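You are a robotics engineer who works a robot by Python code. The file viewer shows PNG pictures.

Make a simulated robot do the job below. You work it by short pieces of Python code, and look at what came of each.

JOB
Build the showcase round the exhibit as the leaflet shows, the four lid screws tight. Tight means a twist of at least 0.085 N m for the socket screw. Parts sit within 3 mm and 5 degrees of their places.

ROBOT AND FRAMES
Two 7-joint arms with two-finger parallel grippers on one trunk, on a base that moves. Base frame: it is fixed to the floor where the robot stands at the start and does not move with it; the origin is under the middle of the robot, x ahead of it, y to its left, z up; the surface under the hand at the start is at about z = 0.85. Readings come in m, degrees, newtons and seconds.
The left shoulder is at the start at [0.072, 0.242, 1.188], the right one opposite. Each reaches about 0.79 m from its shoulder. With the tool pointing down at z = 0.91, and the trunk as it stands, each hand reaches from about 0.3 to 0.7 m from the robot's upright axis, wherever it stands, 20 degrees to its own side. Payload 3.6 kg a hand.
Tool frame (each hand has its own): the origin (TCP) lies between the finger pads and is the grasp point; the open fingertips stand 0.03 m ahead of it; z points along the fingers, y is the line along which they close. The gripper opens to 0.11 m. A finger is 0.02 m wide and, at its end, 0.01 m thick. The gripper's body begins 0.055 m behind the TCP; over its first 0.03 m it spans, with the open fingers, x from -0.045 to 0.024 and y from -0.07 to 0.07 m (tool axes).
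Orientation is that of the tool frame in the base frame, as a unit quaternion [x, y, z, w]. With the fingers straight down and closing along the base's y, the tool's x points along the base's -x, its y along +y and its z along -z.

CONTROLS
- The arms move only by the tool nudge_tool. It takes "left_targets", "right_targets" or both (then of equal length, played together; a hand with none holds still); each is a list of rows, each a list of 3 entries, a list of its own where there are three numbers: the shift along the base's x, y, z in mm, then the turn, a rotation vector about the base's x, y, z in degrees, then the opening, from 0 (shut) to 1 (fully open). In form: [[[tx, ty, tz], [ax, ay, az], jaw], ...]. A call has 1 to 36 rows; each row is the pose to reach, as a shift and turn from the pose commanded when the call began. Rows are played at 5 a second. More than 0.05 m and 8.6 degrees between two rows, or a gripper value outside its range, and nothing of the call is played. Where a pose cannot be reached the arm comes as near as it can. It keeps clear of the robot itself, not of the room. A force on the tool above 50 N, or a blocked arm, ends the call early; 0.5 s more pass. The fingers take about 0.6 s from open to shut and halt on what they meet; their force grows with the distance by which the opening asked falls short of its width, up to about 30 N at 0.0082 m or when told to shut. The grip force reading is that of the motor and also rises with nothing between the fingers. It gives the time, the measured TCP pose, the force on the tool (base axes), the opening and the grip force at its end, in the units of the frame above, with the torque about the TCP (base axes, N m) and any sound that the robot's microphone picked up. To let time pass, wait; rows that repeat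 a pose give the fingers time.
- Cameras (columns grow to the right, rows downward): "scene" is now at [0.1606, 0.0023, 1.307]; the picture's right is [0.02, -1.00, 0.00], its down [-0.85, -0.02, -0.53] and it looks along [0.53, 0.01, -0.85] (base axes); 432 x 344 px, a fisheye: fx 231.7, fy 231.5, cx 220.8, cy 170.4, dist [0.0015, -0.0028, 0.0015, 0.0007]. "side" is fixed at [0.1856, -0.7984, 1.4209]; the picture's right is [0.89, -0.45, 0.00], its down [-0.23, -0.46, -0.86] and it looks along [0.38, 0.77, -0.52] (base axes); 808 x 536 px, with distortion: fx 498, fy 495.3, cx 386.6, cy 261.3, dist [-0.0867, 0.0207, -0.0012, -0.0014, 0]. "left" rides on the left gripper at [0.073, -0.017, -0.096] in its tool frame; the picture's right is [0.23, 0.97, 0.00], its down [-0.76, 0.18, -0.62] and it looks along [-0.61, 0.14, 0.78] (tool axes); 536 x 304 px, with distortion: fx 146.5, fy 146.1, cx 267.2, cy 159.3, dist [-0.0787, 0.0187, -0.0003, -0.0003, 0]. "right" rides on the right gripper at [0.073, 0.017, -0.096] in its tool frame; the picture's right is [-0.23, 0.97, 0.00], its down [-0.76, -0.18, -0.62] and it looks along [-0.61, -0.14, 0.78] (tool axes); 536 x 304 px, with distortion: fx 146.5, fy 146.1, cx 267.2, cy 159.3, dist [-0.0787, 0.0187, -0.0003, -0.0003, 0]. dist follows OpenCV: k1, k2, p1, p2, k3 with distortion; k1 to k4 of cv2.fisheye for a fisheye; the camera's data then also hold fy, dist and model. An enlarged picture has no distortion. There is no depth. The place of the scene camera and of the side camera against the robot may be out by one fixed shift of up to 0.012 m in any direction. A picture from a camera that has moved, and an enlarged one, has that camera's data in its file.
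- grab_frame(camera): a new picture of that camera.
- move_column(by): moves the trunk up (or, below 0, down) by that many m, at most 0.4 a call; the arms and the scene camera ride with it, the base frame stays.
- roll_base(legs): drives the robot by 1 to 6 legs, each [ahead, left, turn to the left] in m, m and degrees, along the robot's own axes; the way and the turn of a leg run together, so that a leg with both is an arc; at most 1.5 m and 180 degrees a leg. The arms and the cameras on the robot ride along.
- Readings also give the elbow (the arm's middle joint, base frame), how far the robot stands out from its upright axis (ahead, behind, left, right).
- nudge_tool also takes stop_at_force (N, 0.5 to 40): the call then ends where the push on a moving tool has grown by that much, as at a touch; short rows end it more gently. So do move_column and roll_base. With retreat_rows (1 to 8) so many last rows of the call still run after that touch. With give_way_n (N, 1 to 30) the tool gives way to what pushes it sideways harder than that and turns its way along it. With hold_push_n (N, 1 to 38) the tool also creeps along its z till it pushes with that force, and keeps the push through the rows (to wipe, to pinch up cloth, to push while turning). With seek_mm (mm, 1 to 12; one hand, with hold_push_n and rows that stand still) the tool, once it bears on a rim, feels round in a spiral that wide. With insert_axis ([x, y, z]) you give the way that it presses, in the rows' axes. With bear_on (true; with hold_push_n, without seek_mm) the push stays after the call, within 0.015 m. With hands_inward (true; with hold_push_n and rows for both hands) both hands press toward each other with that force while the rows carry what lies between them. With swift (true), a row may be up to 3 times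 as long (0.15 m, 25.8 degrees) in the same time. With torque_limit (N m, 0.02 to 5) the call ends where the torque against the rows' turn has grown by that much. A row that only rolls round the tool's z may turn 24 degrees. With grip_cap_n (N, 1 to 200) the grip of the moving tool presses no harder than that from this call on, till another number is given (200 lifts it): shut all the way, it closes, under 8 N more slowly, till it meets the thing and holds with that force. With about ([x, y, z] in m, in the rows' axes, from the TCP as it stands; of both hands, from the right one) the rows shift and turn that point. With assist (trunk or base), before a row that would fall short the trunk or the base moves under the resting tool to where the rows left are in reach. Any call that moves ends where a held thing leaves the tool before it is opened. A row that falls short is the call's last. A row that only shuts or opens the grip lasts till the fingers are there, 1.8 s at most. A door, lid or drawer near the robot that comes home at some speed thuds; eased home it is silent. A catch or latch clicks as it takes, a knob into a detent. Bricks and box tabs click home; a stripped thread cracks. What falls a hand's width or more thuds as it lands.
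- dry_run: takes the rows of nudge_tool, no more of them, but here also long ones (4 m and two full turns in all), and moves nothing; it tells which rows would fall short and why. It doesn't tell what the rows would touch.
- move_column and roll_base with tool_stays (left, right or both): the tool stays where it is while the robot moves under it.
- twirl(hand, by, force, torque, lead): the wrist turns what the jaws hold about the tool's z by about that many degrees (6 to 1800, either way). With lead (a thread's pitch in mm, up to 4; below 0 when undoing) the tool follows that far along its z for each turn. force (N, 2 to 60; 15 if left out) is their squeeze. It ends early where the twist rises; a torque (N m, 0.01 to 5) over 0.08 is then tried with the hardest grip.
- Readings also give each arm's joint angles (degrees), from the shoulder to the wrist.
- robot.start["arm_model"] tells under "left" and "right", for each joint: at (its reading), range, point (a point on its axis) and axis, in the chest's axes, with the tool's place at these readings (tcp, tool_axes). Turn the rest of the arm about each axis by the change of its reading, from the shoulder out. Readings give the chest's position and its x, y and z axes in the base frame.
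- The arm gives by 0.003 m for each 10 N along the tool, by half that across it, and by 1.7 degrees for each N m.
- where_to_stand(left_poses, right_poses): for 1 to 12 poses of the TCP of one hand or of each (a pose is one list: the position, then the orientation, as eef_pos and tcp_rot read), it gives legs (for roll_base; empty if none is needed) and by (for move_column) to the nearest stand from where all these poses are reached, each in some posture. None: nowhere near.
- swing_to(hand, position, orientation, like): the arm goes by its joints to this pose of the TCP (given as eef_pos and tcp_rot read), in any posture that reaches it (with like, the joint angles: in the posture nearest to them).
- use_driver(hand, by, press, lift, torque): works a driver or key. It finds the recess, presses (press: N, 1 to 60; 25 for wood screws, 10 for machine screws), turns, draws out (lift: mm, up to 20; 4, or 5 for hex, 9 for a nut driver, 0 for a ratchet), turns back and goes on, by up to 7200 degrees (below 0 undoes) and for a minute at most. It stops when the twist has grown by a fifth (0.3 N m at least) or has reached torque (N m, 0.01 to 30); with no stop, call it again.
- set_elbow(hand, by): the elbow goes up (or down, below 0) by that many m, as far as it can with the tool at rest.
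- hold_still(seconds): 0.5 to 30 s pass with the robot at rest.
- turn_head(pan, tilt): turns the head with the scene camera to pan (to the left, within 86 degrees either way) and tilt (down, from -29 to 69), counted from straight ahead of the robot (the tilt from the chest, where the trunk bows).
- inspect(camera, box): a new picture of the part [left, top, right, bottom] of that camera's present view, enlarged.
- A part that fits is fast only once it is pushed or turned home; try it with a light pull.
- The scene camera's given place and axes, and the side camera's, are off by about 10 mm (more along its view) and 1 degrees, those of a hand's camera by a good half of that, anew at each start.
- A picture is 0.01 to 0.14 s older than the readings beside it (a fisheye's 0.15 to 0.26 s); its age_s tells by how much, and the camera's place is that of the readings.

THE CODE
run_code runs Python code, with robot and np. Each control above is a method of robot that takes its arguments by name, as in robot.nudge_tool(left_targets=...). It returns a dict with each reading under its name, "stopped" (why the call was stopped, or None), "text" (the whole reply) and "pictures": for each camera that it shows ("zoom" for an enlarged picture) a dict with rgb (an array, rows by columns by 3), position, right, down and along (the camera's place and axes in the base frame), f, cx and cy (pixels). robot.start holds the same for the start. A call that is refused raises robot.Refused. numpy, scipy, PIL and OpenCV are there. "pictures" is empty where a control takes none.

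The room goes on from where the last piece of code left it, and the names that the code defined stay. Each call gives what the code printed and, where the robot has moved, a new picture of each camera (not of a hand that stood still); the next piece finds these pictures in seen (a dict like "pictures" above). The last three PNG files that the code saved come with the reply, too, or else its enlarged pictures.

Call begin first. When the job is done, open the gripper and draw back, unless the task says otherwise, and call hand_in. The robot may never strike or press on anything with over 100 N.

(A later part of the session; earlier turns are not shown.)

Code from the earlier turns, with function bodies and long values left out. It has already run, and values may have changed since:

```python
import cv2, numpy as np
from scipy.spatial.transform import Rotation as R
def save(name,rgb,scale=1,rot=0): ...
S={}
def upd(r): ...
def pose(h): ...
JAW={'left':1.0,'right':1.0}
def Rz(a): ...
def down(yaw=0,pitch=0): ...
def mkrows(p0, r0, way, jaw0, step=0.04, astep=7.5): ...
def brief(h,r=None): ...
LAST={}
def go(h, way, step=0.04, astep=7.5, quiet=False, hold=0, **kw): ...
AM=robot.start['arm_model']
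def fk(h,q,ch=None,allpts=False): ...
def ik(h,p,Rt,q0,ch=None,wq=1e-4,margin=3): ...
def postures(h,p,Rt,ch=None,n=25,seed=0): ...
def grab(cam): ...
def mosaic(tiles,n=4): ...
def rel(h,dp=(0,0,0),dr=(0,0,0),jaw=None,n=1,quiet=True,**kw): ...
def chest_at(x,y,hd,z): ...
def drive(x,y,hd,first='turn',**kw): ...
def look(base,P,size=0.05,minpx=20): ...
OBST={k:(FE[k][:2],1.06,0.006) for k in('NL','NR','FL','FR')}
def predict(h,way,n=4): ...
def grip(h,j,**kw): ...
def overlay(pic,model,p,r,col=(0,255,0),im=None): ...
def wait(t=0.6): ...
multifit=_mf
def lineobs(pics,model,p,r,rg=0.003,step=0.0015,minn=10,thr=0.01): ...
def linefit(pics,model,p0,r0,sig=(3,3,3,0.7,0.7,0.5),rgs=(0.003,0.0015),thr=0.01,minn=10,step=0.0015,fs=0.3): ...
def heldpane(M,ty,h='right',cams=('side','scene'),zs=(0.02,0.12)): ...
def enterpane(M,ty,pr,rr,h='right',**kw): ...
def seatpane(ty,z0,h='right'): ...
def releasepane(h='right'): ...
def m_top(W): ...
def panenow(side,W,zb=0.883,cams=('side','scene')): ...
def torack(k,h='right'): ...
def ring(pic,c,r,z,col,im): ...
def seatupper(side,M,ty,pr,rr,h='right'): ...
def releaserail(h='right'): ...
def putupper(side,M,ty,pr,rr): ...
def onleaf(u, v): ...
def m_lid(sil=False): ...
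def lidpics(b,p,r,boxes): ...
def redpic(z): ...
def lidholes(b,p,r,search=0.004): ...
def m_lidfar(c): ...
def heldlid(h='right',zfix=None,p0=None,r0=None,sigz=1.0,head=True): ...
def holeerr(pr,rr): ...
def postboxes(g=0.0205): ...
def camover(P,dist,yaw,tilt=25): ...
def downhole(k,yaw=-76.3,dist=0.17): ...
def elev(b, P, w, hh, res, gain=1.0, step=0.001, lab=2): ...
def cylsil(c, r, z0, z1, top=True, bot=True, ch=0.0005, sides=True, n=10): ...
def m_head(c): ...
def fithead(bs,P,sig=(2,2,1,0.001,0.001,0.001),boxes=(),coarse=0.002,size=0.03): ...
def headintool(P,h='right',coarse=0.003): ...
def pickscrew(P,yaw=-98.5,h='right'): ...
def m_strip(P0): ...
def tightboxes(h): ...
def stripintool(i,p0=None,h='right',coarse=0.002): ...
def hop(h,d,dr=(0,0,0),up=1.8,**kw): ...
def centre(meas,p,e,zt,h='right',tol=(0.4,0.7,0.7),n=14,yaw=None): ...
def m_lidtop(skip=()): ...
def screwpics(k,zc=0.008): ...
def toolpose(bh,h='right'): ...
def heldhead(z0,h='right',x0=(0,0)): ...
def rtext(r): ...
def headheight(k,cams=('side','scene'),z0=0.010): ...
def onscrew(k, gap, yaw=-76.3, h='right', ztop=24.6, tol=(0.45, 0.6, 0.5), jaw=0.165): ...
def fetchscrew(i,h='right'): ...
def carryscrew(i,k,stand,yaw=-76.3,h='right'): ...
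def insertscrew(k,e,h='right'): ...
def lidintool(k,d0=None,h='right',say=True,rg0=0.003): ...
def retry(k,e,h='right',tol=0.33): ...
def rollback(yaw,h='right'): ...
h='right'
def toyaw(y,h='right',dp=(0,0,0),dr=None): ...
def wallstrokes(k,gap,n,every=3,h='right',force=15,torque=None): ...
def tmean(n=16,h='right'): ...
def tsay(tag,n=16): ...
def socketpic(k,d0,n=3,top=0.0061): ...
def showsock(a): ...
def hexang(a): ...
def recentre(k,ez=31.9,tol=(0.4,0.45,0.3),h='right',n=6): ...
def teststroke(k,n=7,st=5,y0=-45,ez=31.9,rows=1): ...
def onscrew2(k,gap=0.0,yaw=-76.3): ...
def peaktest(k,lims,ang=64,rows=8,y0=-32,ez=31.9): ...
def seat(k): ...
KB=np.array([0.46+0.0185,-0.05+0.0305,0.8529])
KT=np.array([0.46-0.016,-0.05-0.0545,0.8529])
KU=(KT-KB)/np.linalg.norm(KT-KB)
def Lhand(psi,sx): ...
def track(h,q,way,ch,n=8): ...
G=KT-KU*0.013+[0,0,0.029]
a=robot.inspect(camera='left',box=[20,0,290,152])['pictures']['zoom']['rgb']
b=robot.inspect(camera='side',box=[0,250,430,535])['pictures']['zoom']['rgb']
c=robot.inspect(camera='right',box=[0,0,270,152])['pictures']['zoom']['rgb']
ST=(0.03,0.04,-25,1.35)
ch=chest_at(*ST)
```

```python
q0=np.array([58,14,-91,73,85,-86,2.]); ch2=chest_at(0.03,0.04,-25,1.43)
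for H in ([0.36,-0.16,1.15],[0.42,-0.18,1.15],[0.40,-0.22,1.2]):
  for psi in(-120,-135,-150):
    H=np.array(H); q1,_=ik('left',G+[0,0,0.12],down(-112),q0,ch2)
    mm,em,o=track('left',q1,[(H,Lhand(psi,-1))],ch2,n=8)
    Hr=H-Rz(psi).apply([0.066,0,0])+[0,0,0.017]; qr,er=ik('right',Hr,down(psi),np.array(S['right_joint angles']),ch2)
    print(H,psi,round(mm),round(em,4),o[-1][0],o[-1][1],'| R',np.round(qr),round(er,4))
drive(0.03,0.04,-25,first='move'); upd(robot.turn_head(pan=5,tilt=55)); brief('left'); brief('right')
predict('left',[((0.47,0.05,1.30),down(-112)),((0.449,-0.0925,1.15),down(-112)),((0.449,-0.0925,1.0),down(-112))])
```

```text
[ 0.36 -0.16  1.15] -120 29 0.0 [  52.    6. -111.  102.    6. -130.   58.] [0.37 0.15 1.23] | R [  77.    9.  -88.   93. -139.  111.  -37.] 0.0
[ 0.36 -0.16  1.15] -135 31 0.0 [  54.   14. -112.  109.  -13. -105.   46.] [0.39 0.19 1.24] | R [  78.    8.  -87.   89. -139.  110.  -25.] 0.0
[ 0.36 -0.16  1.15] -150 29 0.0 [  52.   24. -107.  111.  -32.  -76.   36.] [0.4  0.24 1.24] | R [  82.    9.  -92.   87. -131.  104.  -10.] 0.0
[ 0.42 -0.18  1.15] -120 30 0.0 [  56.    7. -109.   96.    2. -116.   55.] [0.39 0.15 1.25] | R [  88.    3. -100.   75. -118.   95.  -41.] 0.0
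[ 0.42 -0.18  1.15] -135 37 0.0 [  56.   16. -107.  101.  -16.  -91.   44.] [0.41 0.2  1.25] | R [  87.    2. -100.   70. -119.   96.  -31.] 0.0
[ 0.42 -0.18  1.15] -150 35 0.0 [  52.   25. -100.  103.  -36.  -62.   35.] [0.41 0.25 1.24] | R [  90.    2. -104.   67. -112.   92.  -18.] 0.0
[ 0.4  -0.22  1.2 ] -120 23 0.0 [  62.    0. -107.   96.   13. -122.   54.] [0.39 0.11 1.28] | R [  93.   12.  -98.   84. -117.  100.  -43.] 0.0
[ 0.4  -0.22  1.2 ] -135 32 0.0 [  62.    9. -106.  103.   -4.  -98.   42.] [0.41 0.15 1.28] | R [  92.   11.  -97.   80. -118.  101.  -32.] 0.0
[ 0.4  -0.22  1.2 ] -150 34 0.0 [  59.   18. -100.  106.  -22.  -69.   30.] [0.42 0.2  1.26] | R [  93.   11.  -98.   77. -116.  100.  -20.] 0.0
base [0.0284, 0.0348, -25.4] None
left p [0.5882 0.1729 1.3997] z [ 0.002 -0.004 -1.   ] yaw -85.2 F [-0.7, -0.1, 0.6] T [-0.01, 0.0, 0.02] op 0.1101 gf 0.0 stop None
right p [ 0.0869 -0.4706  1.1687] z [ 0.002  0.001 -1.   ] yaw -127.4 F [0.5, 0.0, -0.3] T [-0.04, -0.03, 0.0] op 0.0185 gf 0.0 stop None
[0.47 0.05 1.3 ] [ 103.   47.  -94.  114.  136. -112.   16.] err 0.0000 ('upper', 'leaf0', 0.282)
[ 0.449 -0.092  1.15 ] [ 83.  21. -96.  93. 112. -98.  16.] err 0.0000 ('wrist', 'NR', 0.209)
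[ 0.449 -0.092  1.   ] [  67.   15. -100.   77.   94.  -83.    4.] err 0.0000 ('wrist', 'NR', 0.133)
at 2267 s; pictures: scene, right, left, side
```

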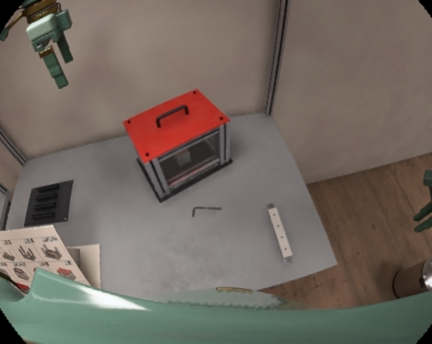

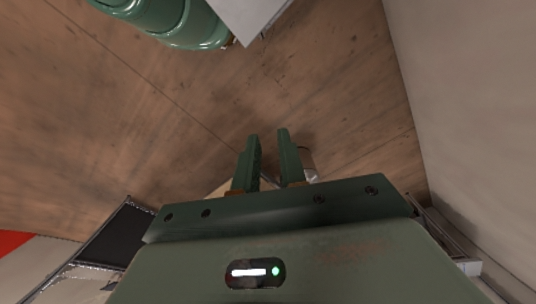

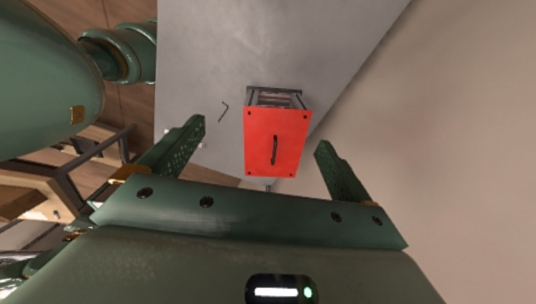

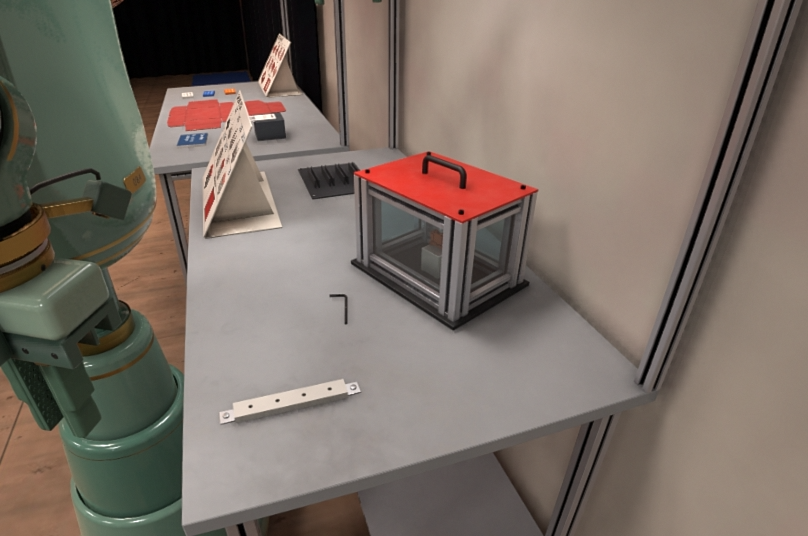

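```python
KL,KS=0.0917,0.0319
def m_key(c,parts='LS',lmin=0.010):
    segs=[]; rr=0.0025/np.cos(np.pi/6); A=np.radians(np.arange(6)*60+30)   # corners along +-z, flats in the plane
    for nm,ax,sd,L in(('L',0,1,KL),('S',1,0,KS)):
        if nm not in parts: continue
        V=np.zeros((6,3)); V[:,sd]=rr*np.cos(A); V[:,2]=rr*np.sin(A); e=np.eye(3)[ax]
        N=(V+np.roll(V,-1,0))/2; vis=((c-N)*N).sum(1)>0
        for i in range(6):
            if vis[i]!=vis[i-1]: segs.append((V[i]+e*lmin,V[i]+e*(L-0.0008)))
        endvis=c[ax]>L
        for i in range(6):
            if vis[i]!=endvis:
                for _ in range(3): segs.append((V[i]*0.92+e*L,V[(i+1)%6]*0.92+e*L))
    return segs
def keyR(psi): 
    u=Rz(psi).apply([1,0,0]); z=np.array([0,0,-1.]); return R.from_matrix(np.array([u,np.cross(z,u),z]).T)
go('left',[((0.47,0.05,1.30),down(-112),0.5),((0.449,-0.0925,1.15),None,0.3),((0.452,-0.085,1.0),None,0.2)],step=0.03); print(S['left_joint angles'],S['left_elbow'])
upd(robot.move_column(by=1.36-S['chest position'][2])); brief('left')
s=grab('side'); bl=grab('left'); C=(KB+KT)/2
pics=[look(s,C+[0,0.01,0],0.12),look(bl,C+[0,0.005,0],0.12)]
p,r=multifit(pics[:1],m_key,KB,keyR(-112.1),[np.zeros(3)],sig=(2,2,0.01,0.01,0.01,2),rng=(0.002,0.001,0.0006),step=0.001); print(p,r.as_euler('ZYX',degrees=True),LAST['fitq']); KEY0=(p,r)
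save('z',mosaic([cv2.resize(overlay(x,m_key,p,r),(808,500)) for x in pics],2))
```

```text
left p [ 0.4511 -0.0868  1.0004] z [-0.004 -0.001 -1.   ] yaw -112.2 F [-0.6, 0.2, 0.9] T [0.0, 0.02, 0.0] op 0.0217 gf 0.1 stop None
[66.1, 16.4, -98.3, 77.4, 93.3, -83.8, 3.5] [0.4331, 0.1843, 1.2944]
left p [ 0.4505 -0.0861  0.9313] z [-0.003  0.001 -1.   ] yaw -112.2 F [-0.4, 0.6, 0.3] T [0.0, 0.0, 0.02] op 0.0217 gf 0.1 stop None
[ 0.47934492 -0.02059899  0.85290007] [-112.86329809    0.00054881 -179.99989546] [0.83]
at 2273 s; pictures: scene, right, left, side, z.png
```

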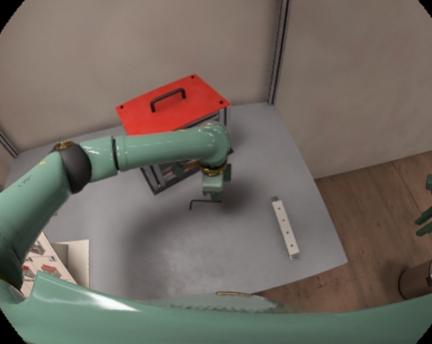

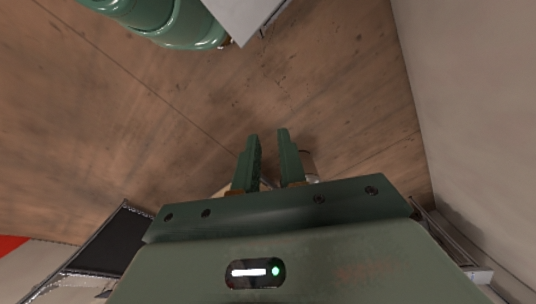

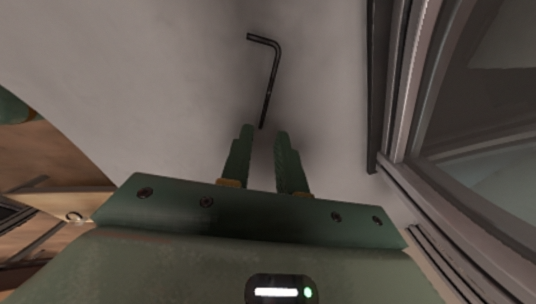

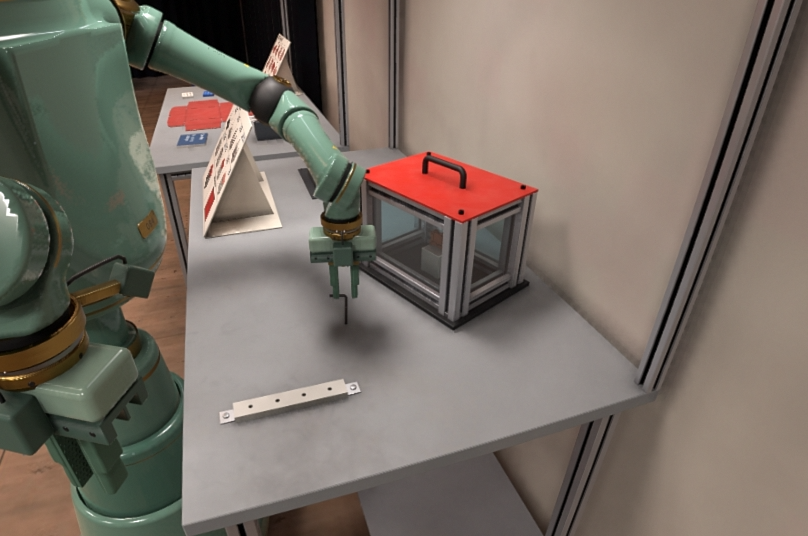

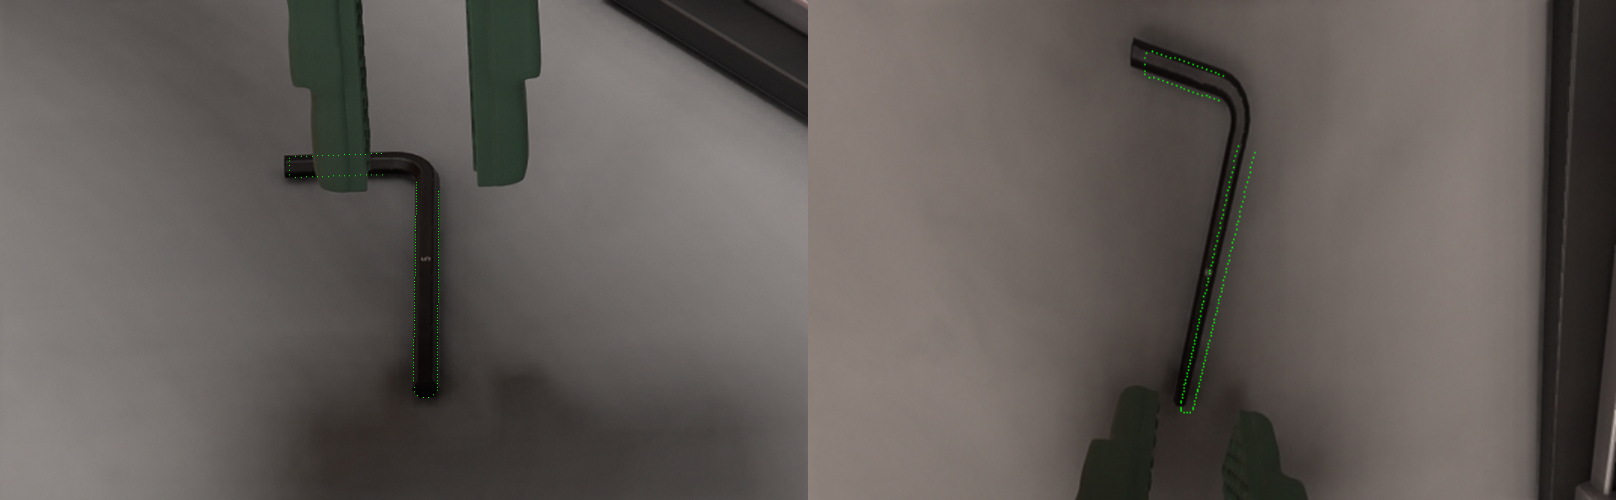

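```python
KS=0.033; kp,kr=KEY0; GL=kp+kr.apply([0.070,0,0]); L='left'
go(L,[(np.r_[GL[:2],0.905],down(-112.9),0.17),(np.r_[GL[:2],0.889],None)],step=0.01)
s=grab('side'); bl=grab('left')
save('z',mosaic([cv2.resize(look(s,GL+[0,0,0.005],0.06)['rgb'],(808,536)),cv2.resize(look(bl,GL+kr.apply([-0.02,0,0]),0.11)['rgb'],(945,536))],2))
```

```text
left p [ 0.4542 -0.0861  0.8889] z [ 0.006 -0.001 -1.   ] yaw -112.7 F [-0.1, -0.8, 0.3] T [0.02, 0.0, -0.01] op 0.0184 gf 0.1 stop None
at 2274 s; pictures: scene, left, side, z.png
```

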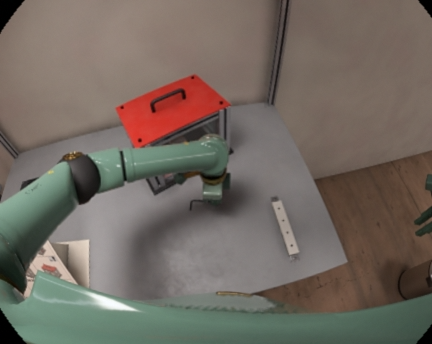

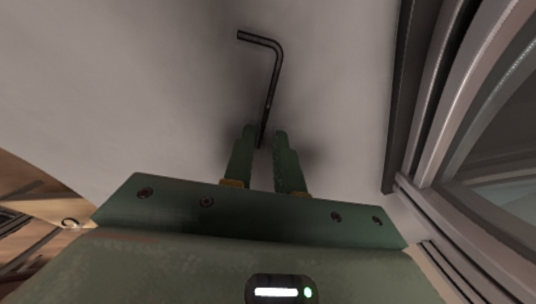

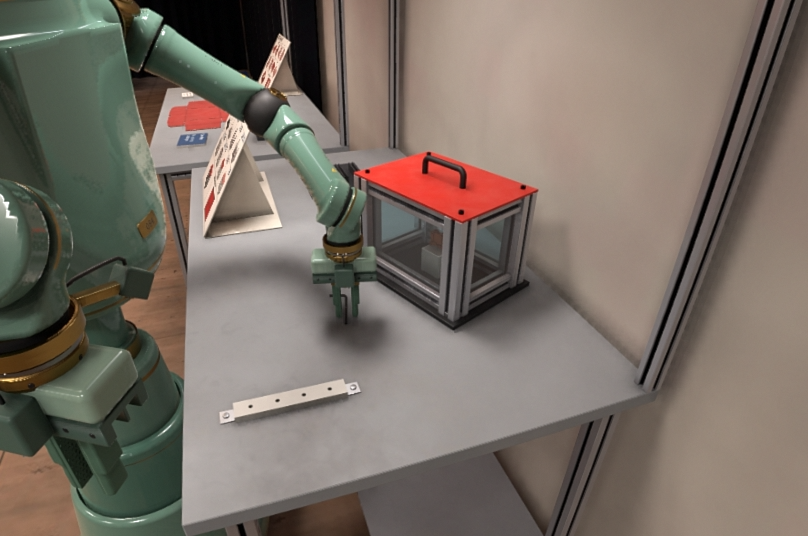

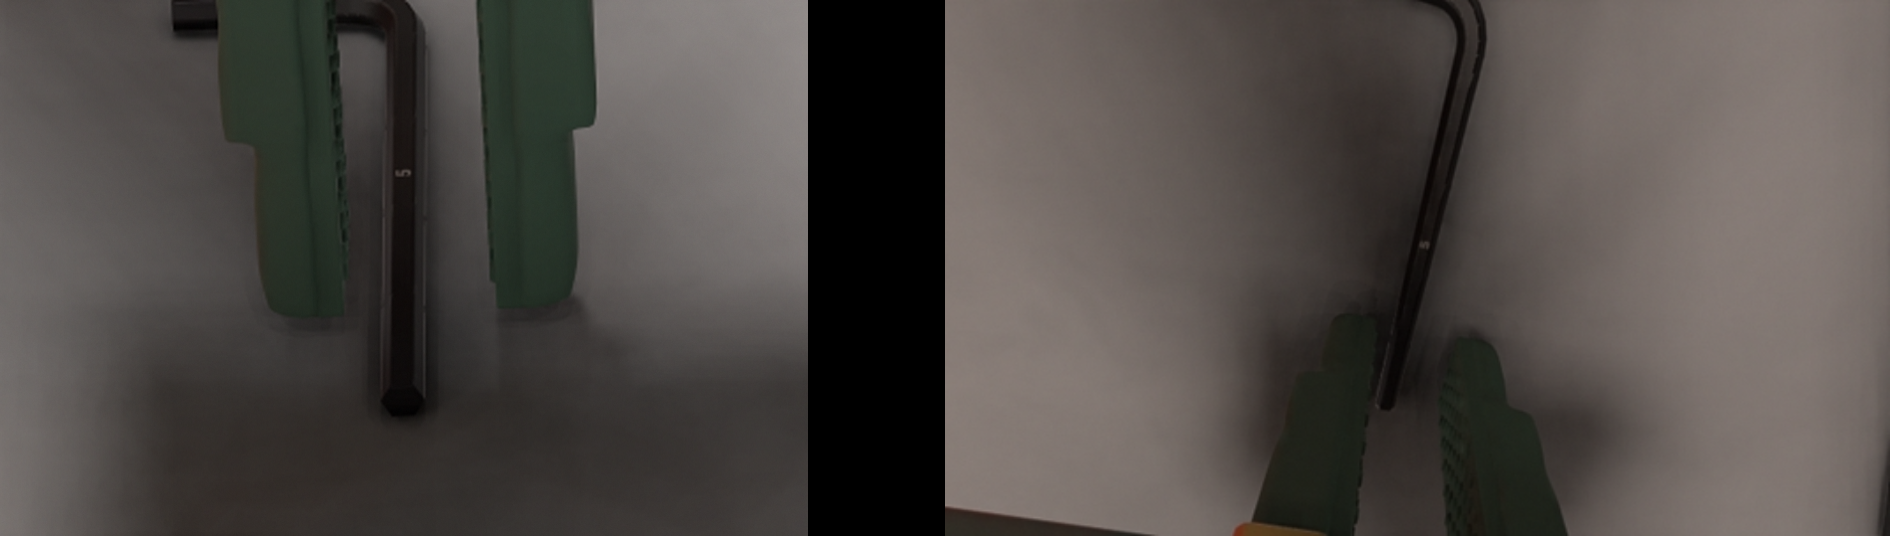

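```python
def m_key(c,parts='LS',lmin=0.010,lmax=1):
    segs=[]; rr=0.0025/np.cos(np.pi/6); A=np.radians(np.arange(6)*60)   # flats along +-z
    for nm,ax,sd,L_ in(('L',0,1,KL),('S',1,0,KS)):
        if nm not in parts: continue
        V=np.zeros((6,3)); V[:,sd]=rr*np.cos(A); V[:,2]=rr*np.sin(A); e=np.eye(3)[ax]
        N=(V+np.roll(V,-1,0))/2; vis=((c-N)*N).sum(1)>0
        for i in range(6):
            if vis[i]!=vis[i-1]: segs.append((V[i]+e*lmin,V[i]+e*min(L_-0.0008,lmax)))
        endvis=c[ax]>L_
        if L_<lmax:
            for i in range(6):
                if vis[i]!=endvis:
                    for _ in range(3): segs.append((V[i]*0.95+e*L_,V[(i+1)%6]*0.95+e*L_))
    return segs
hop(L,(-2.1,0.9,-3)); brief(L)
rel(L,(0,0,-8),n=16,stop_at_force=2.5); brief(L); zt=pose(L)[0][2]
rel(L,(0,0,0.5),n=2); wait(1); print(S['left_mean force'],pose(L)[0])
s=grab('side'); bl=grab('left')
save('z',mosaic([cv2.resize(look(s,GL+[0,0,0.005],0.04)['rgb'],(808,536)),cv2.resize(look(bl,GL+kr.apply([-0.02,0,0]),0.11)['rgb'],(945,536))],2))
```

```text
left p [ 0.451  -0.0859  0.8873] z [ 0.006 -0.001 -1.   ] yaw -112.7 F [-0.2, 0.8, 0.3] T [0.01, -0.01, 0.01] op 0.0184 gf 0.1 stop None
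left p [ 0.4499 -0.0855  0.8792] z [ 0.004 -0.002 -1.   ] yaw -112.7 F [0.4, 0.9, 2.0] T [0.05, 0.01, -0.03] op 0.0184 gf 0.3 stop stopped in row 16 (left hand): the force on the tool changed by as much as was asked; the commanded pose now lies on the row's line, as far along as the tool got
[-0.18, 0.04, -0.12] [ 0.4505 -0.0848  0.8799]
at 2280 s; pictures: scene, left, side, z.png
```

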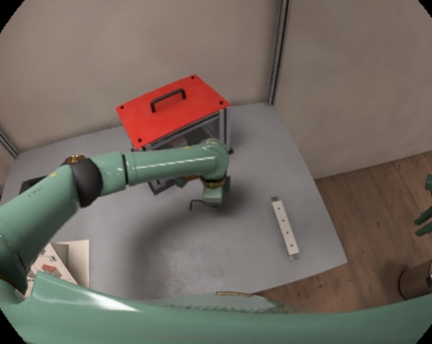

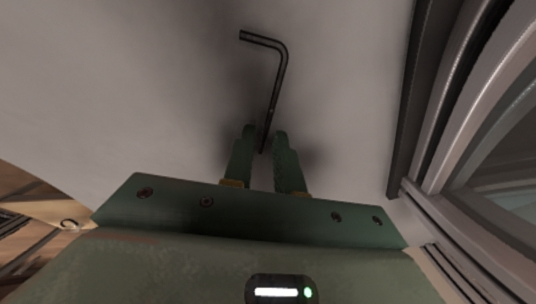

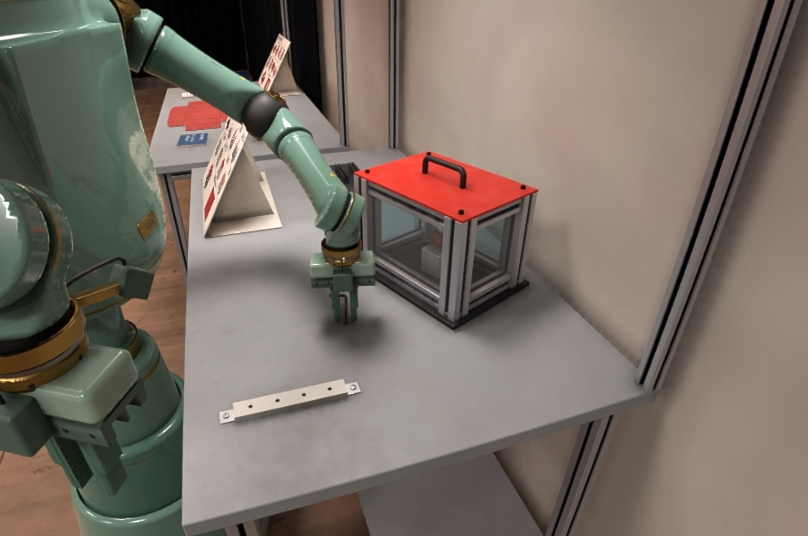

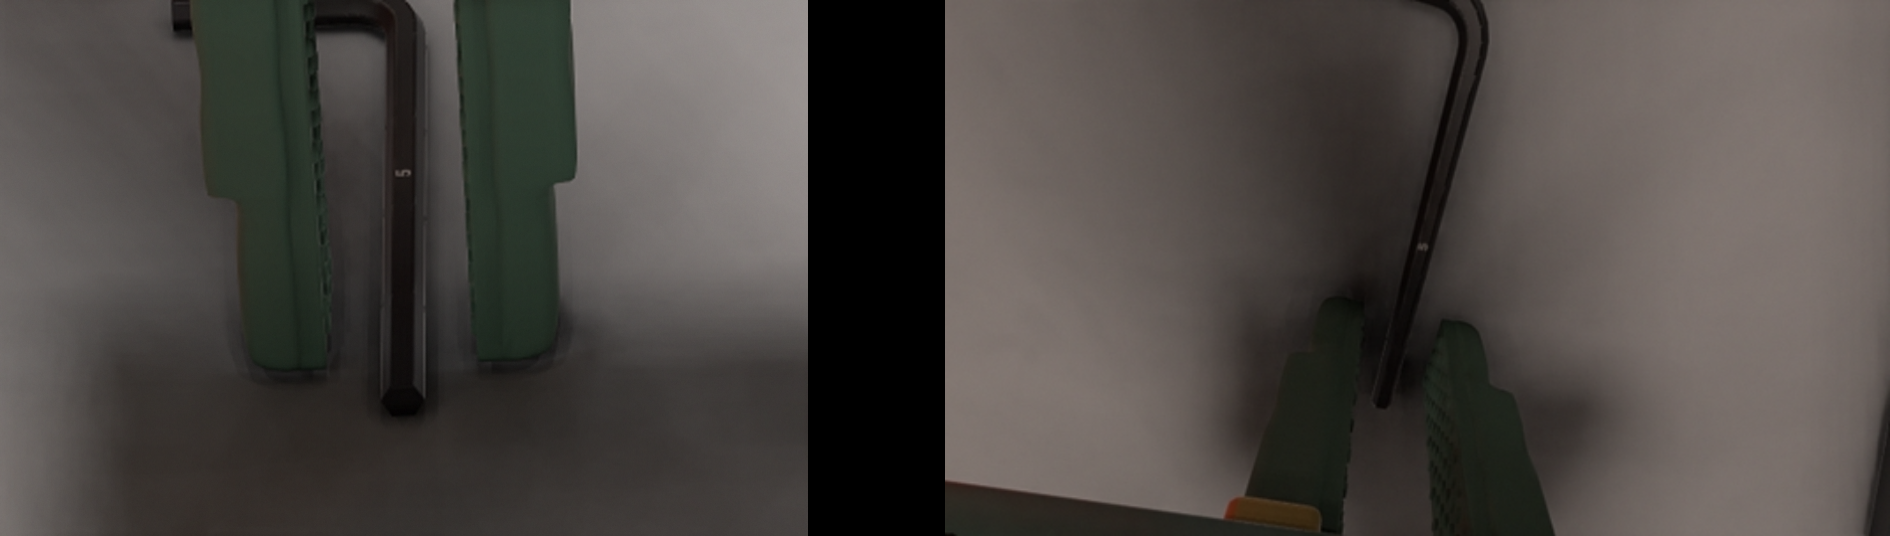

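```python
PICKL=pose(L); grip(L,0.075); grip(L,0); 
def keypics(c='left',size=0.11):
    s=grab('side'); bl=grab(c); pt,q=pose(c); P=pt+q.apply([0,0,0.028])
    return [cv2.resize(look(s,P,0.04)['rgb'],(808,536)),cv2.resize(look(bl,P+q.apply([0.03,0,0]),size)['rgb'],(945,536))]
a=keypics(); rel(L,(0,0,8),n=4); wait(3); brief(L); b=keypics(); save('z',mosaic(a+b,2))
```

```text
left p [ 0.4507 -0.085   0.8795] z [ 0.004 -0.002 -1.   ] yaw -112.7 F [-0.4, -0.2, 0.6] T [0.01, -0.01, -0.01] op 0.0092 gf 0.0 stop None
left p [ 0.4509 -0.0853  0.88  ] z [ 0.004 -0.002 -1.   ] yaw -112.7 F [-0.1, 0.3, 0.7] T [-0.04, -0.03, 0.03] op 0.0042 gf 29.6 stop None
left p [ 0.4516 -0.0849  0.8885] z [ 0.004 -0.002 -1.   ] yaw -112.7 F [0.0, -0.1, 0.9] T [0.0, 0.0, -0.01] op 0.0042 gf 30.0 stop None
at 2286 s; pictures: scene, left, side, z.png
```

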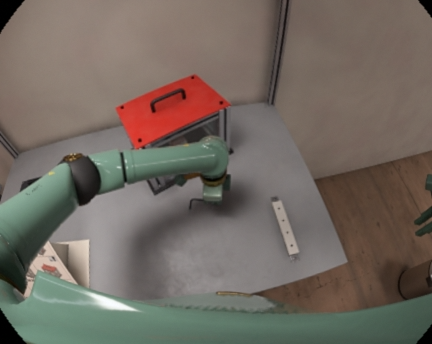

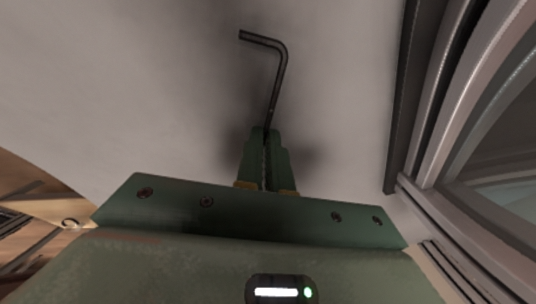

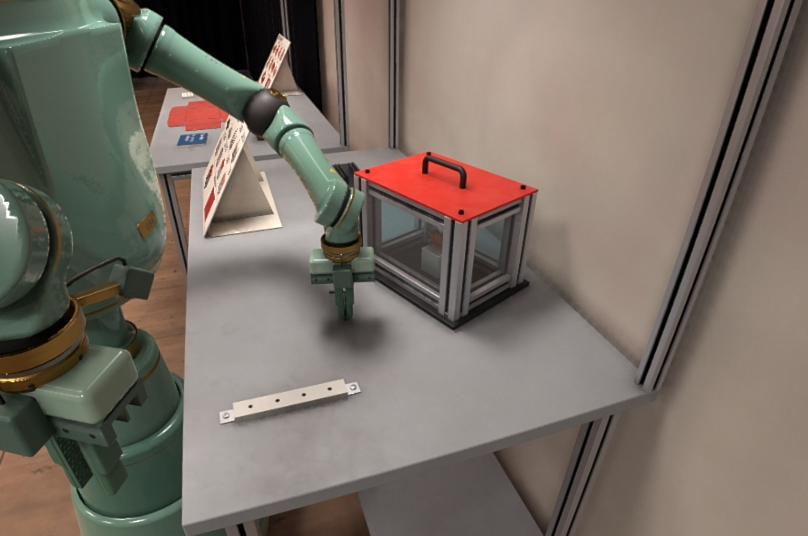

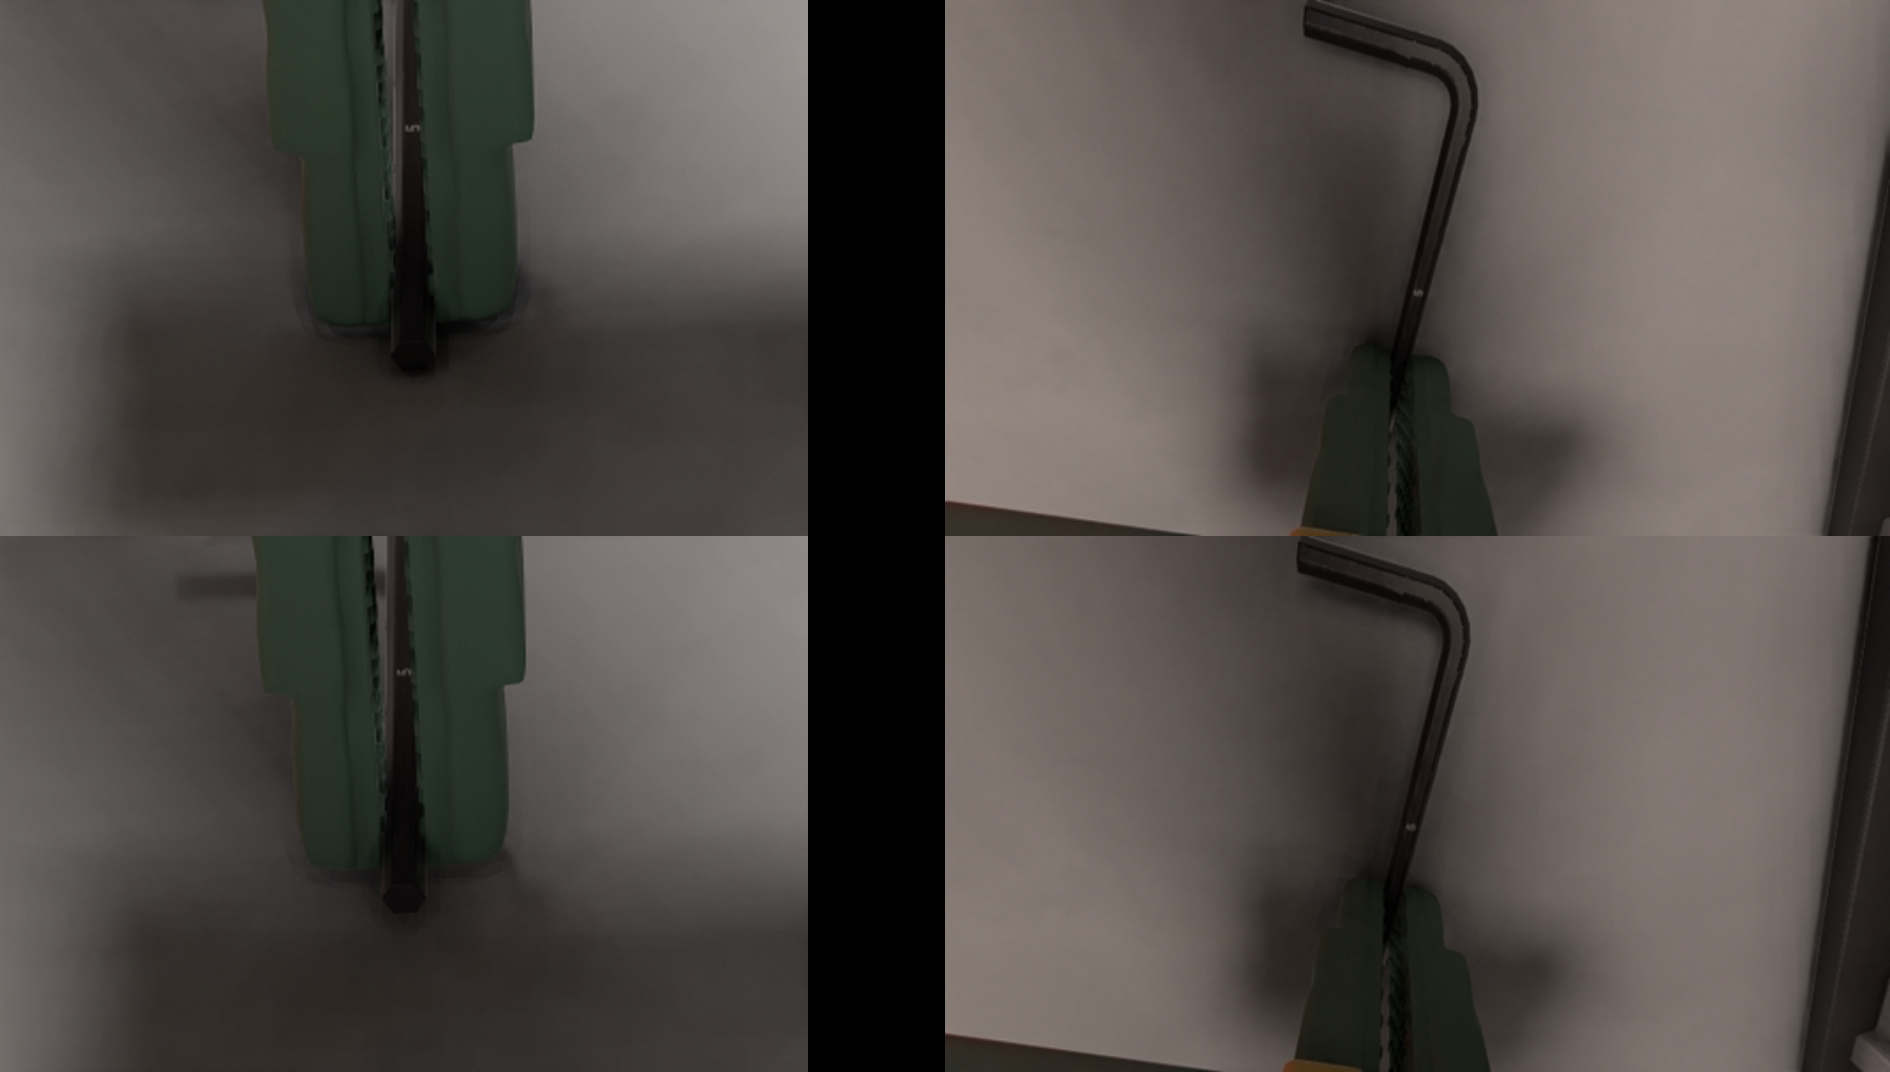

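```python
def lpic(): return np.array(robot.inspect(camera='left',box=[215,15,315,145])['pictures']['zoom']['rgb']).astype(float)
a=lpic(); wait(10); b=lpic(); print(np.abs(cv2.GaussianBlur(a-b,(0,0),2)).max(),S['left_opening']); LP0=a
pt,q=pose(L); go(L,[(pt+[0,0,0.05],None),(pt+[-0.01,-0.02,0.12],None)],step=0.02)
upd(robot.move_column(by=1.43-S['chest position'][2])); brief(L)
PSI=-135; HL=np.array([0.41,-0.18,1.13]); rl=Lhand(PSI,-1); kl=HL-rl.apply([0,0,0.028])
predict(L,[(kl,rl)])
go(L,[(kl,rl)],step=0.012,astep=4); print(S['left_joint angles'],S['left_elbow'])
c=lpic(); save('z',mosaic([x.astype(np.uint8) for x in (a,b,c)],3))
```

```text
11.561220541151535 0.0042
left p [ 0.442  -0.1053  1.0083] z [ 0.004 -0.002 -1.   ] yaw -112.7 F [1.1, -0.6, 0.0] T [-0.01, 0.01, 0.0] op 0.0042 gf 30.6 stop None
left p [ 0.4412 -0.105   1.0774] z [ 0.001 -0.002 -1.   ] yaw -112.6 F [0.8, -0.5, -0.4] T [-0.02, 0.03, 0.01] op 0.0042 gf 29.9 stop None
[ 0.39 -0.16  1.13] [  59.   15. -117.  103.  -11. -104.   54.] err 0.0000 ('upper', 'leaf0', 0.138)
left p [ 0.3892 -0.1611  1.13  ] z [ 0.708 -0.707 -0.003] yaw 168.8 F [-0.4, 0.0, -0.4] T [0.03, 0.01, 0.01] op 0.0042 gf 29.9 stop None
[57.3, 15.4, -115.1, 104.1, -12.8, -101.9, 51.5] [0.4077, 0.1934, 1.2494]
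at 2304 s; pictures: scene, right, left, side, z.png
```

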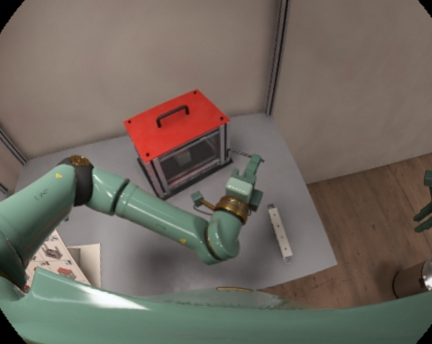

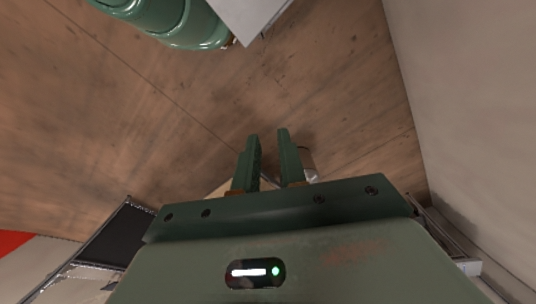

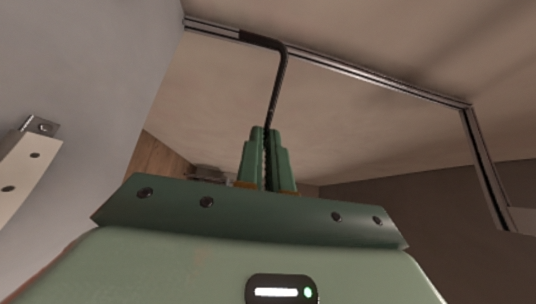

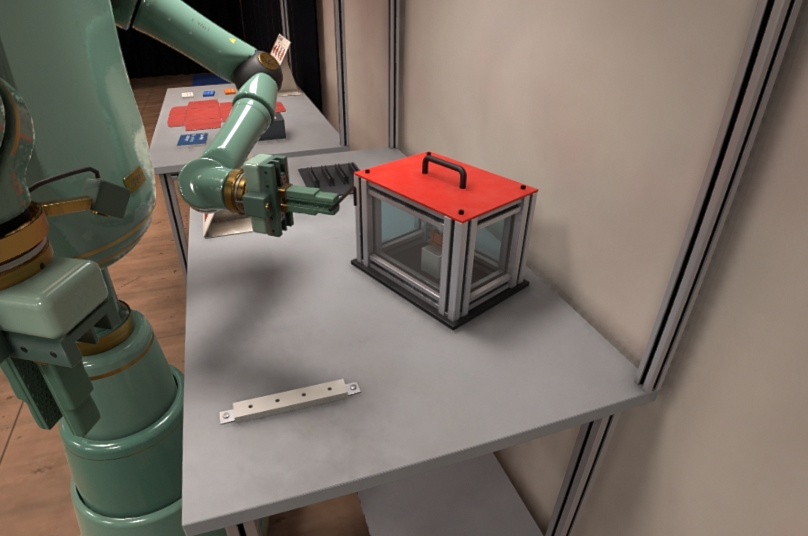

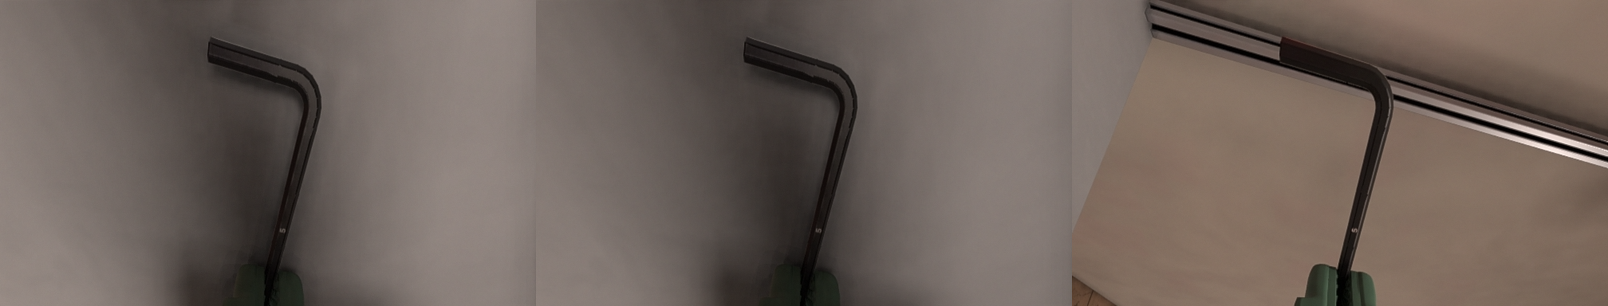

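```python
def keyfromleft():
    pt,q=pose('left'); return pt+q.apply([0.070,0,0.0275]), q*R.from_matrix(np.array([[-1,0,0],[0,-1,0],[0,0,1]]).T)
kb,kq=keyfromleft(); print(kb,kq.apply(np.eye(3)).round(3))
rr=down(PSI); TR=kb+rr.apply([-0.005,0,-0.017]); print(TR)
way=[((0.30,-0.40,1.23),down(-130),0.25),((0.49,-0.22,1.24),rr,0.25),(TR+[0,0,0.075],rr,0.25),(TR+[0,0,0.03],rr,0.25),(TR,rr,0.25)]
predict(h,[(w[0],w[1]) for w in way])
p0,r0=pose(h); print(robot.dry_run(right_targets=mkrows(p0,r0,way,JAW[h],0.045,8))['text'][:900])
go(h,way[:3],step=0.035); print(S['right_joint angles'],S['right_elbow'])
```

```text
[ 0.45811834 -0.13099244  1.13021856] [[-0.707 -0.708 -0.004]
 [ 0.001  0.005 -1.   ]
 [ 0.708 -0.707 -0.003]]
[ 0.4545828  -0.13452797  1.14721856]
[ 0.3  -0.4   1.23] [  64.   51.  -56.  106. -153.  135.  -77.] err 0.0000 ('wrist', 'NR', 0.415)
[ 0.49 -0.22  1.24] [  81.    6.  -71.   63. -152.  126.  -61.] err 0.0000 ('wrist', 'NR', 0.252)
[ 0.455 -0.135  1.222] [  78.    3.  -75.   76. -150.  125.  -45.] err 0.0000 ('wrist', 'NR', 0.249)
[ 0.455 -0.135  1.177] [  73.    3.  -76.   75. -152.  120.  -43.] err 0.0000 ('wrist', 'NR', 0.217)
[ 0.455 -0.135  1.147] [  70.    3.  -76.   73. -153.  117.  -43.] err 0.0000 ('wrist', 'NR', 0.194)
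every row is in reach
right p [ 0.4551 -0.1352  1.2236] z [-0.001 -0.003 -1.   ] yaw -135.2 F [0.4, 0.4, -0.1] T [-0.01, -0.02, 0.05] op 0.0277 gf 0.0 stop None
[81.4, 4.2, -80.0, 75.9, -142.2, 119.4, -40.3] [0.2333, -0.3166, 1.3876]
at 2308 s; pictures: scene, right, side
```

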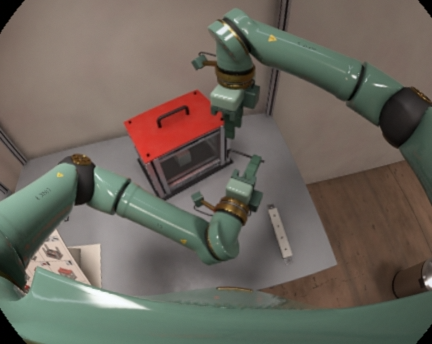

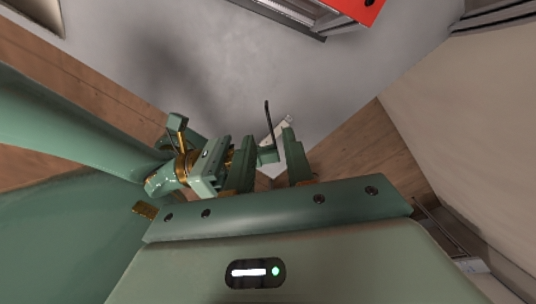

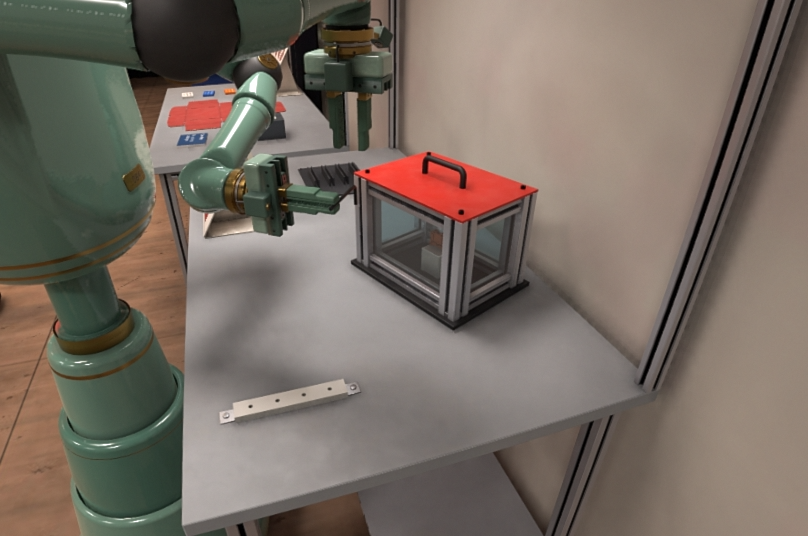

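```python
go(h,[(TR+[0,0,0.022],rr)],step=0.012,stop_at_force=3); 
def handpics():
    kb,kq=keyfromleft(); s=grab('side'); b=grab('scene'); bl=grab('left'); br=grab('right'); C=kb+kq.apply([0.012,0.008,0])
    ps=[look(s,C,0.09),look(b,C,0.09),look(bl,C,0.07),look(br,C,0.08)]; LAST['kp']=ps
    return ps
ps=handpics(); kb,kq=keyfromleft()
save('z',mosaic([cv2.resize(overlay(x,m_key,kb,kq),(800,int(800*0.6))) for x in ps],2))
```

```text
right p [ 0.4547 -0.1345  1.1687] z [-0.004  0.    -1.   ] yaw -135.1 F [0.3, 0.0, 0.8] T [0.0, 0.04, -0.02] op 0.0277 gf 0.1 stop None
at 2311 s; pictures: scene, right, side, z.png
```

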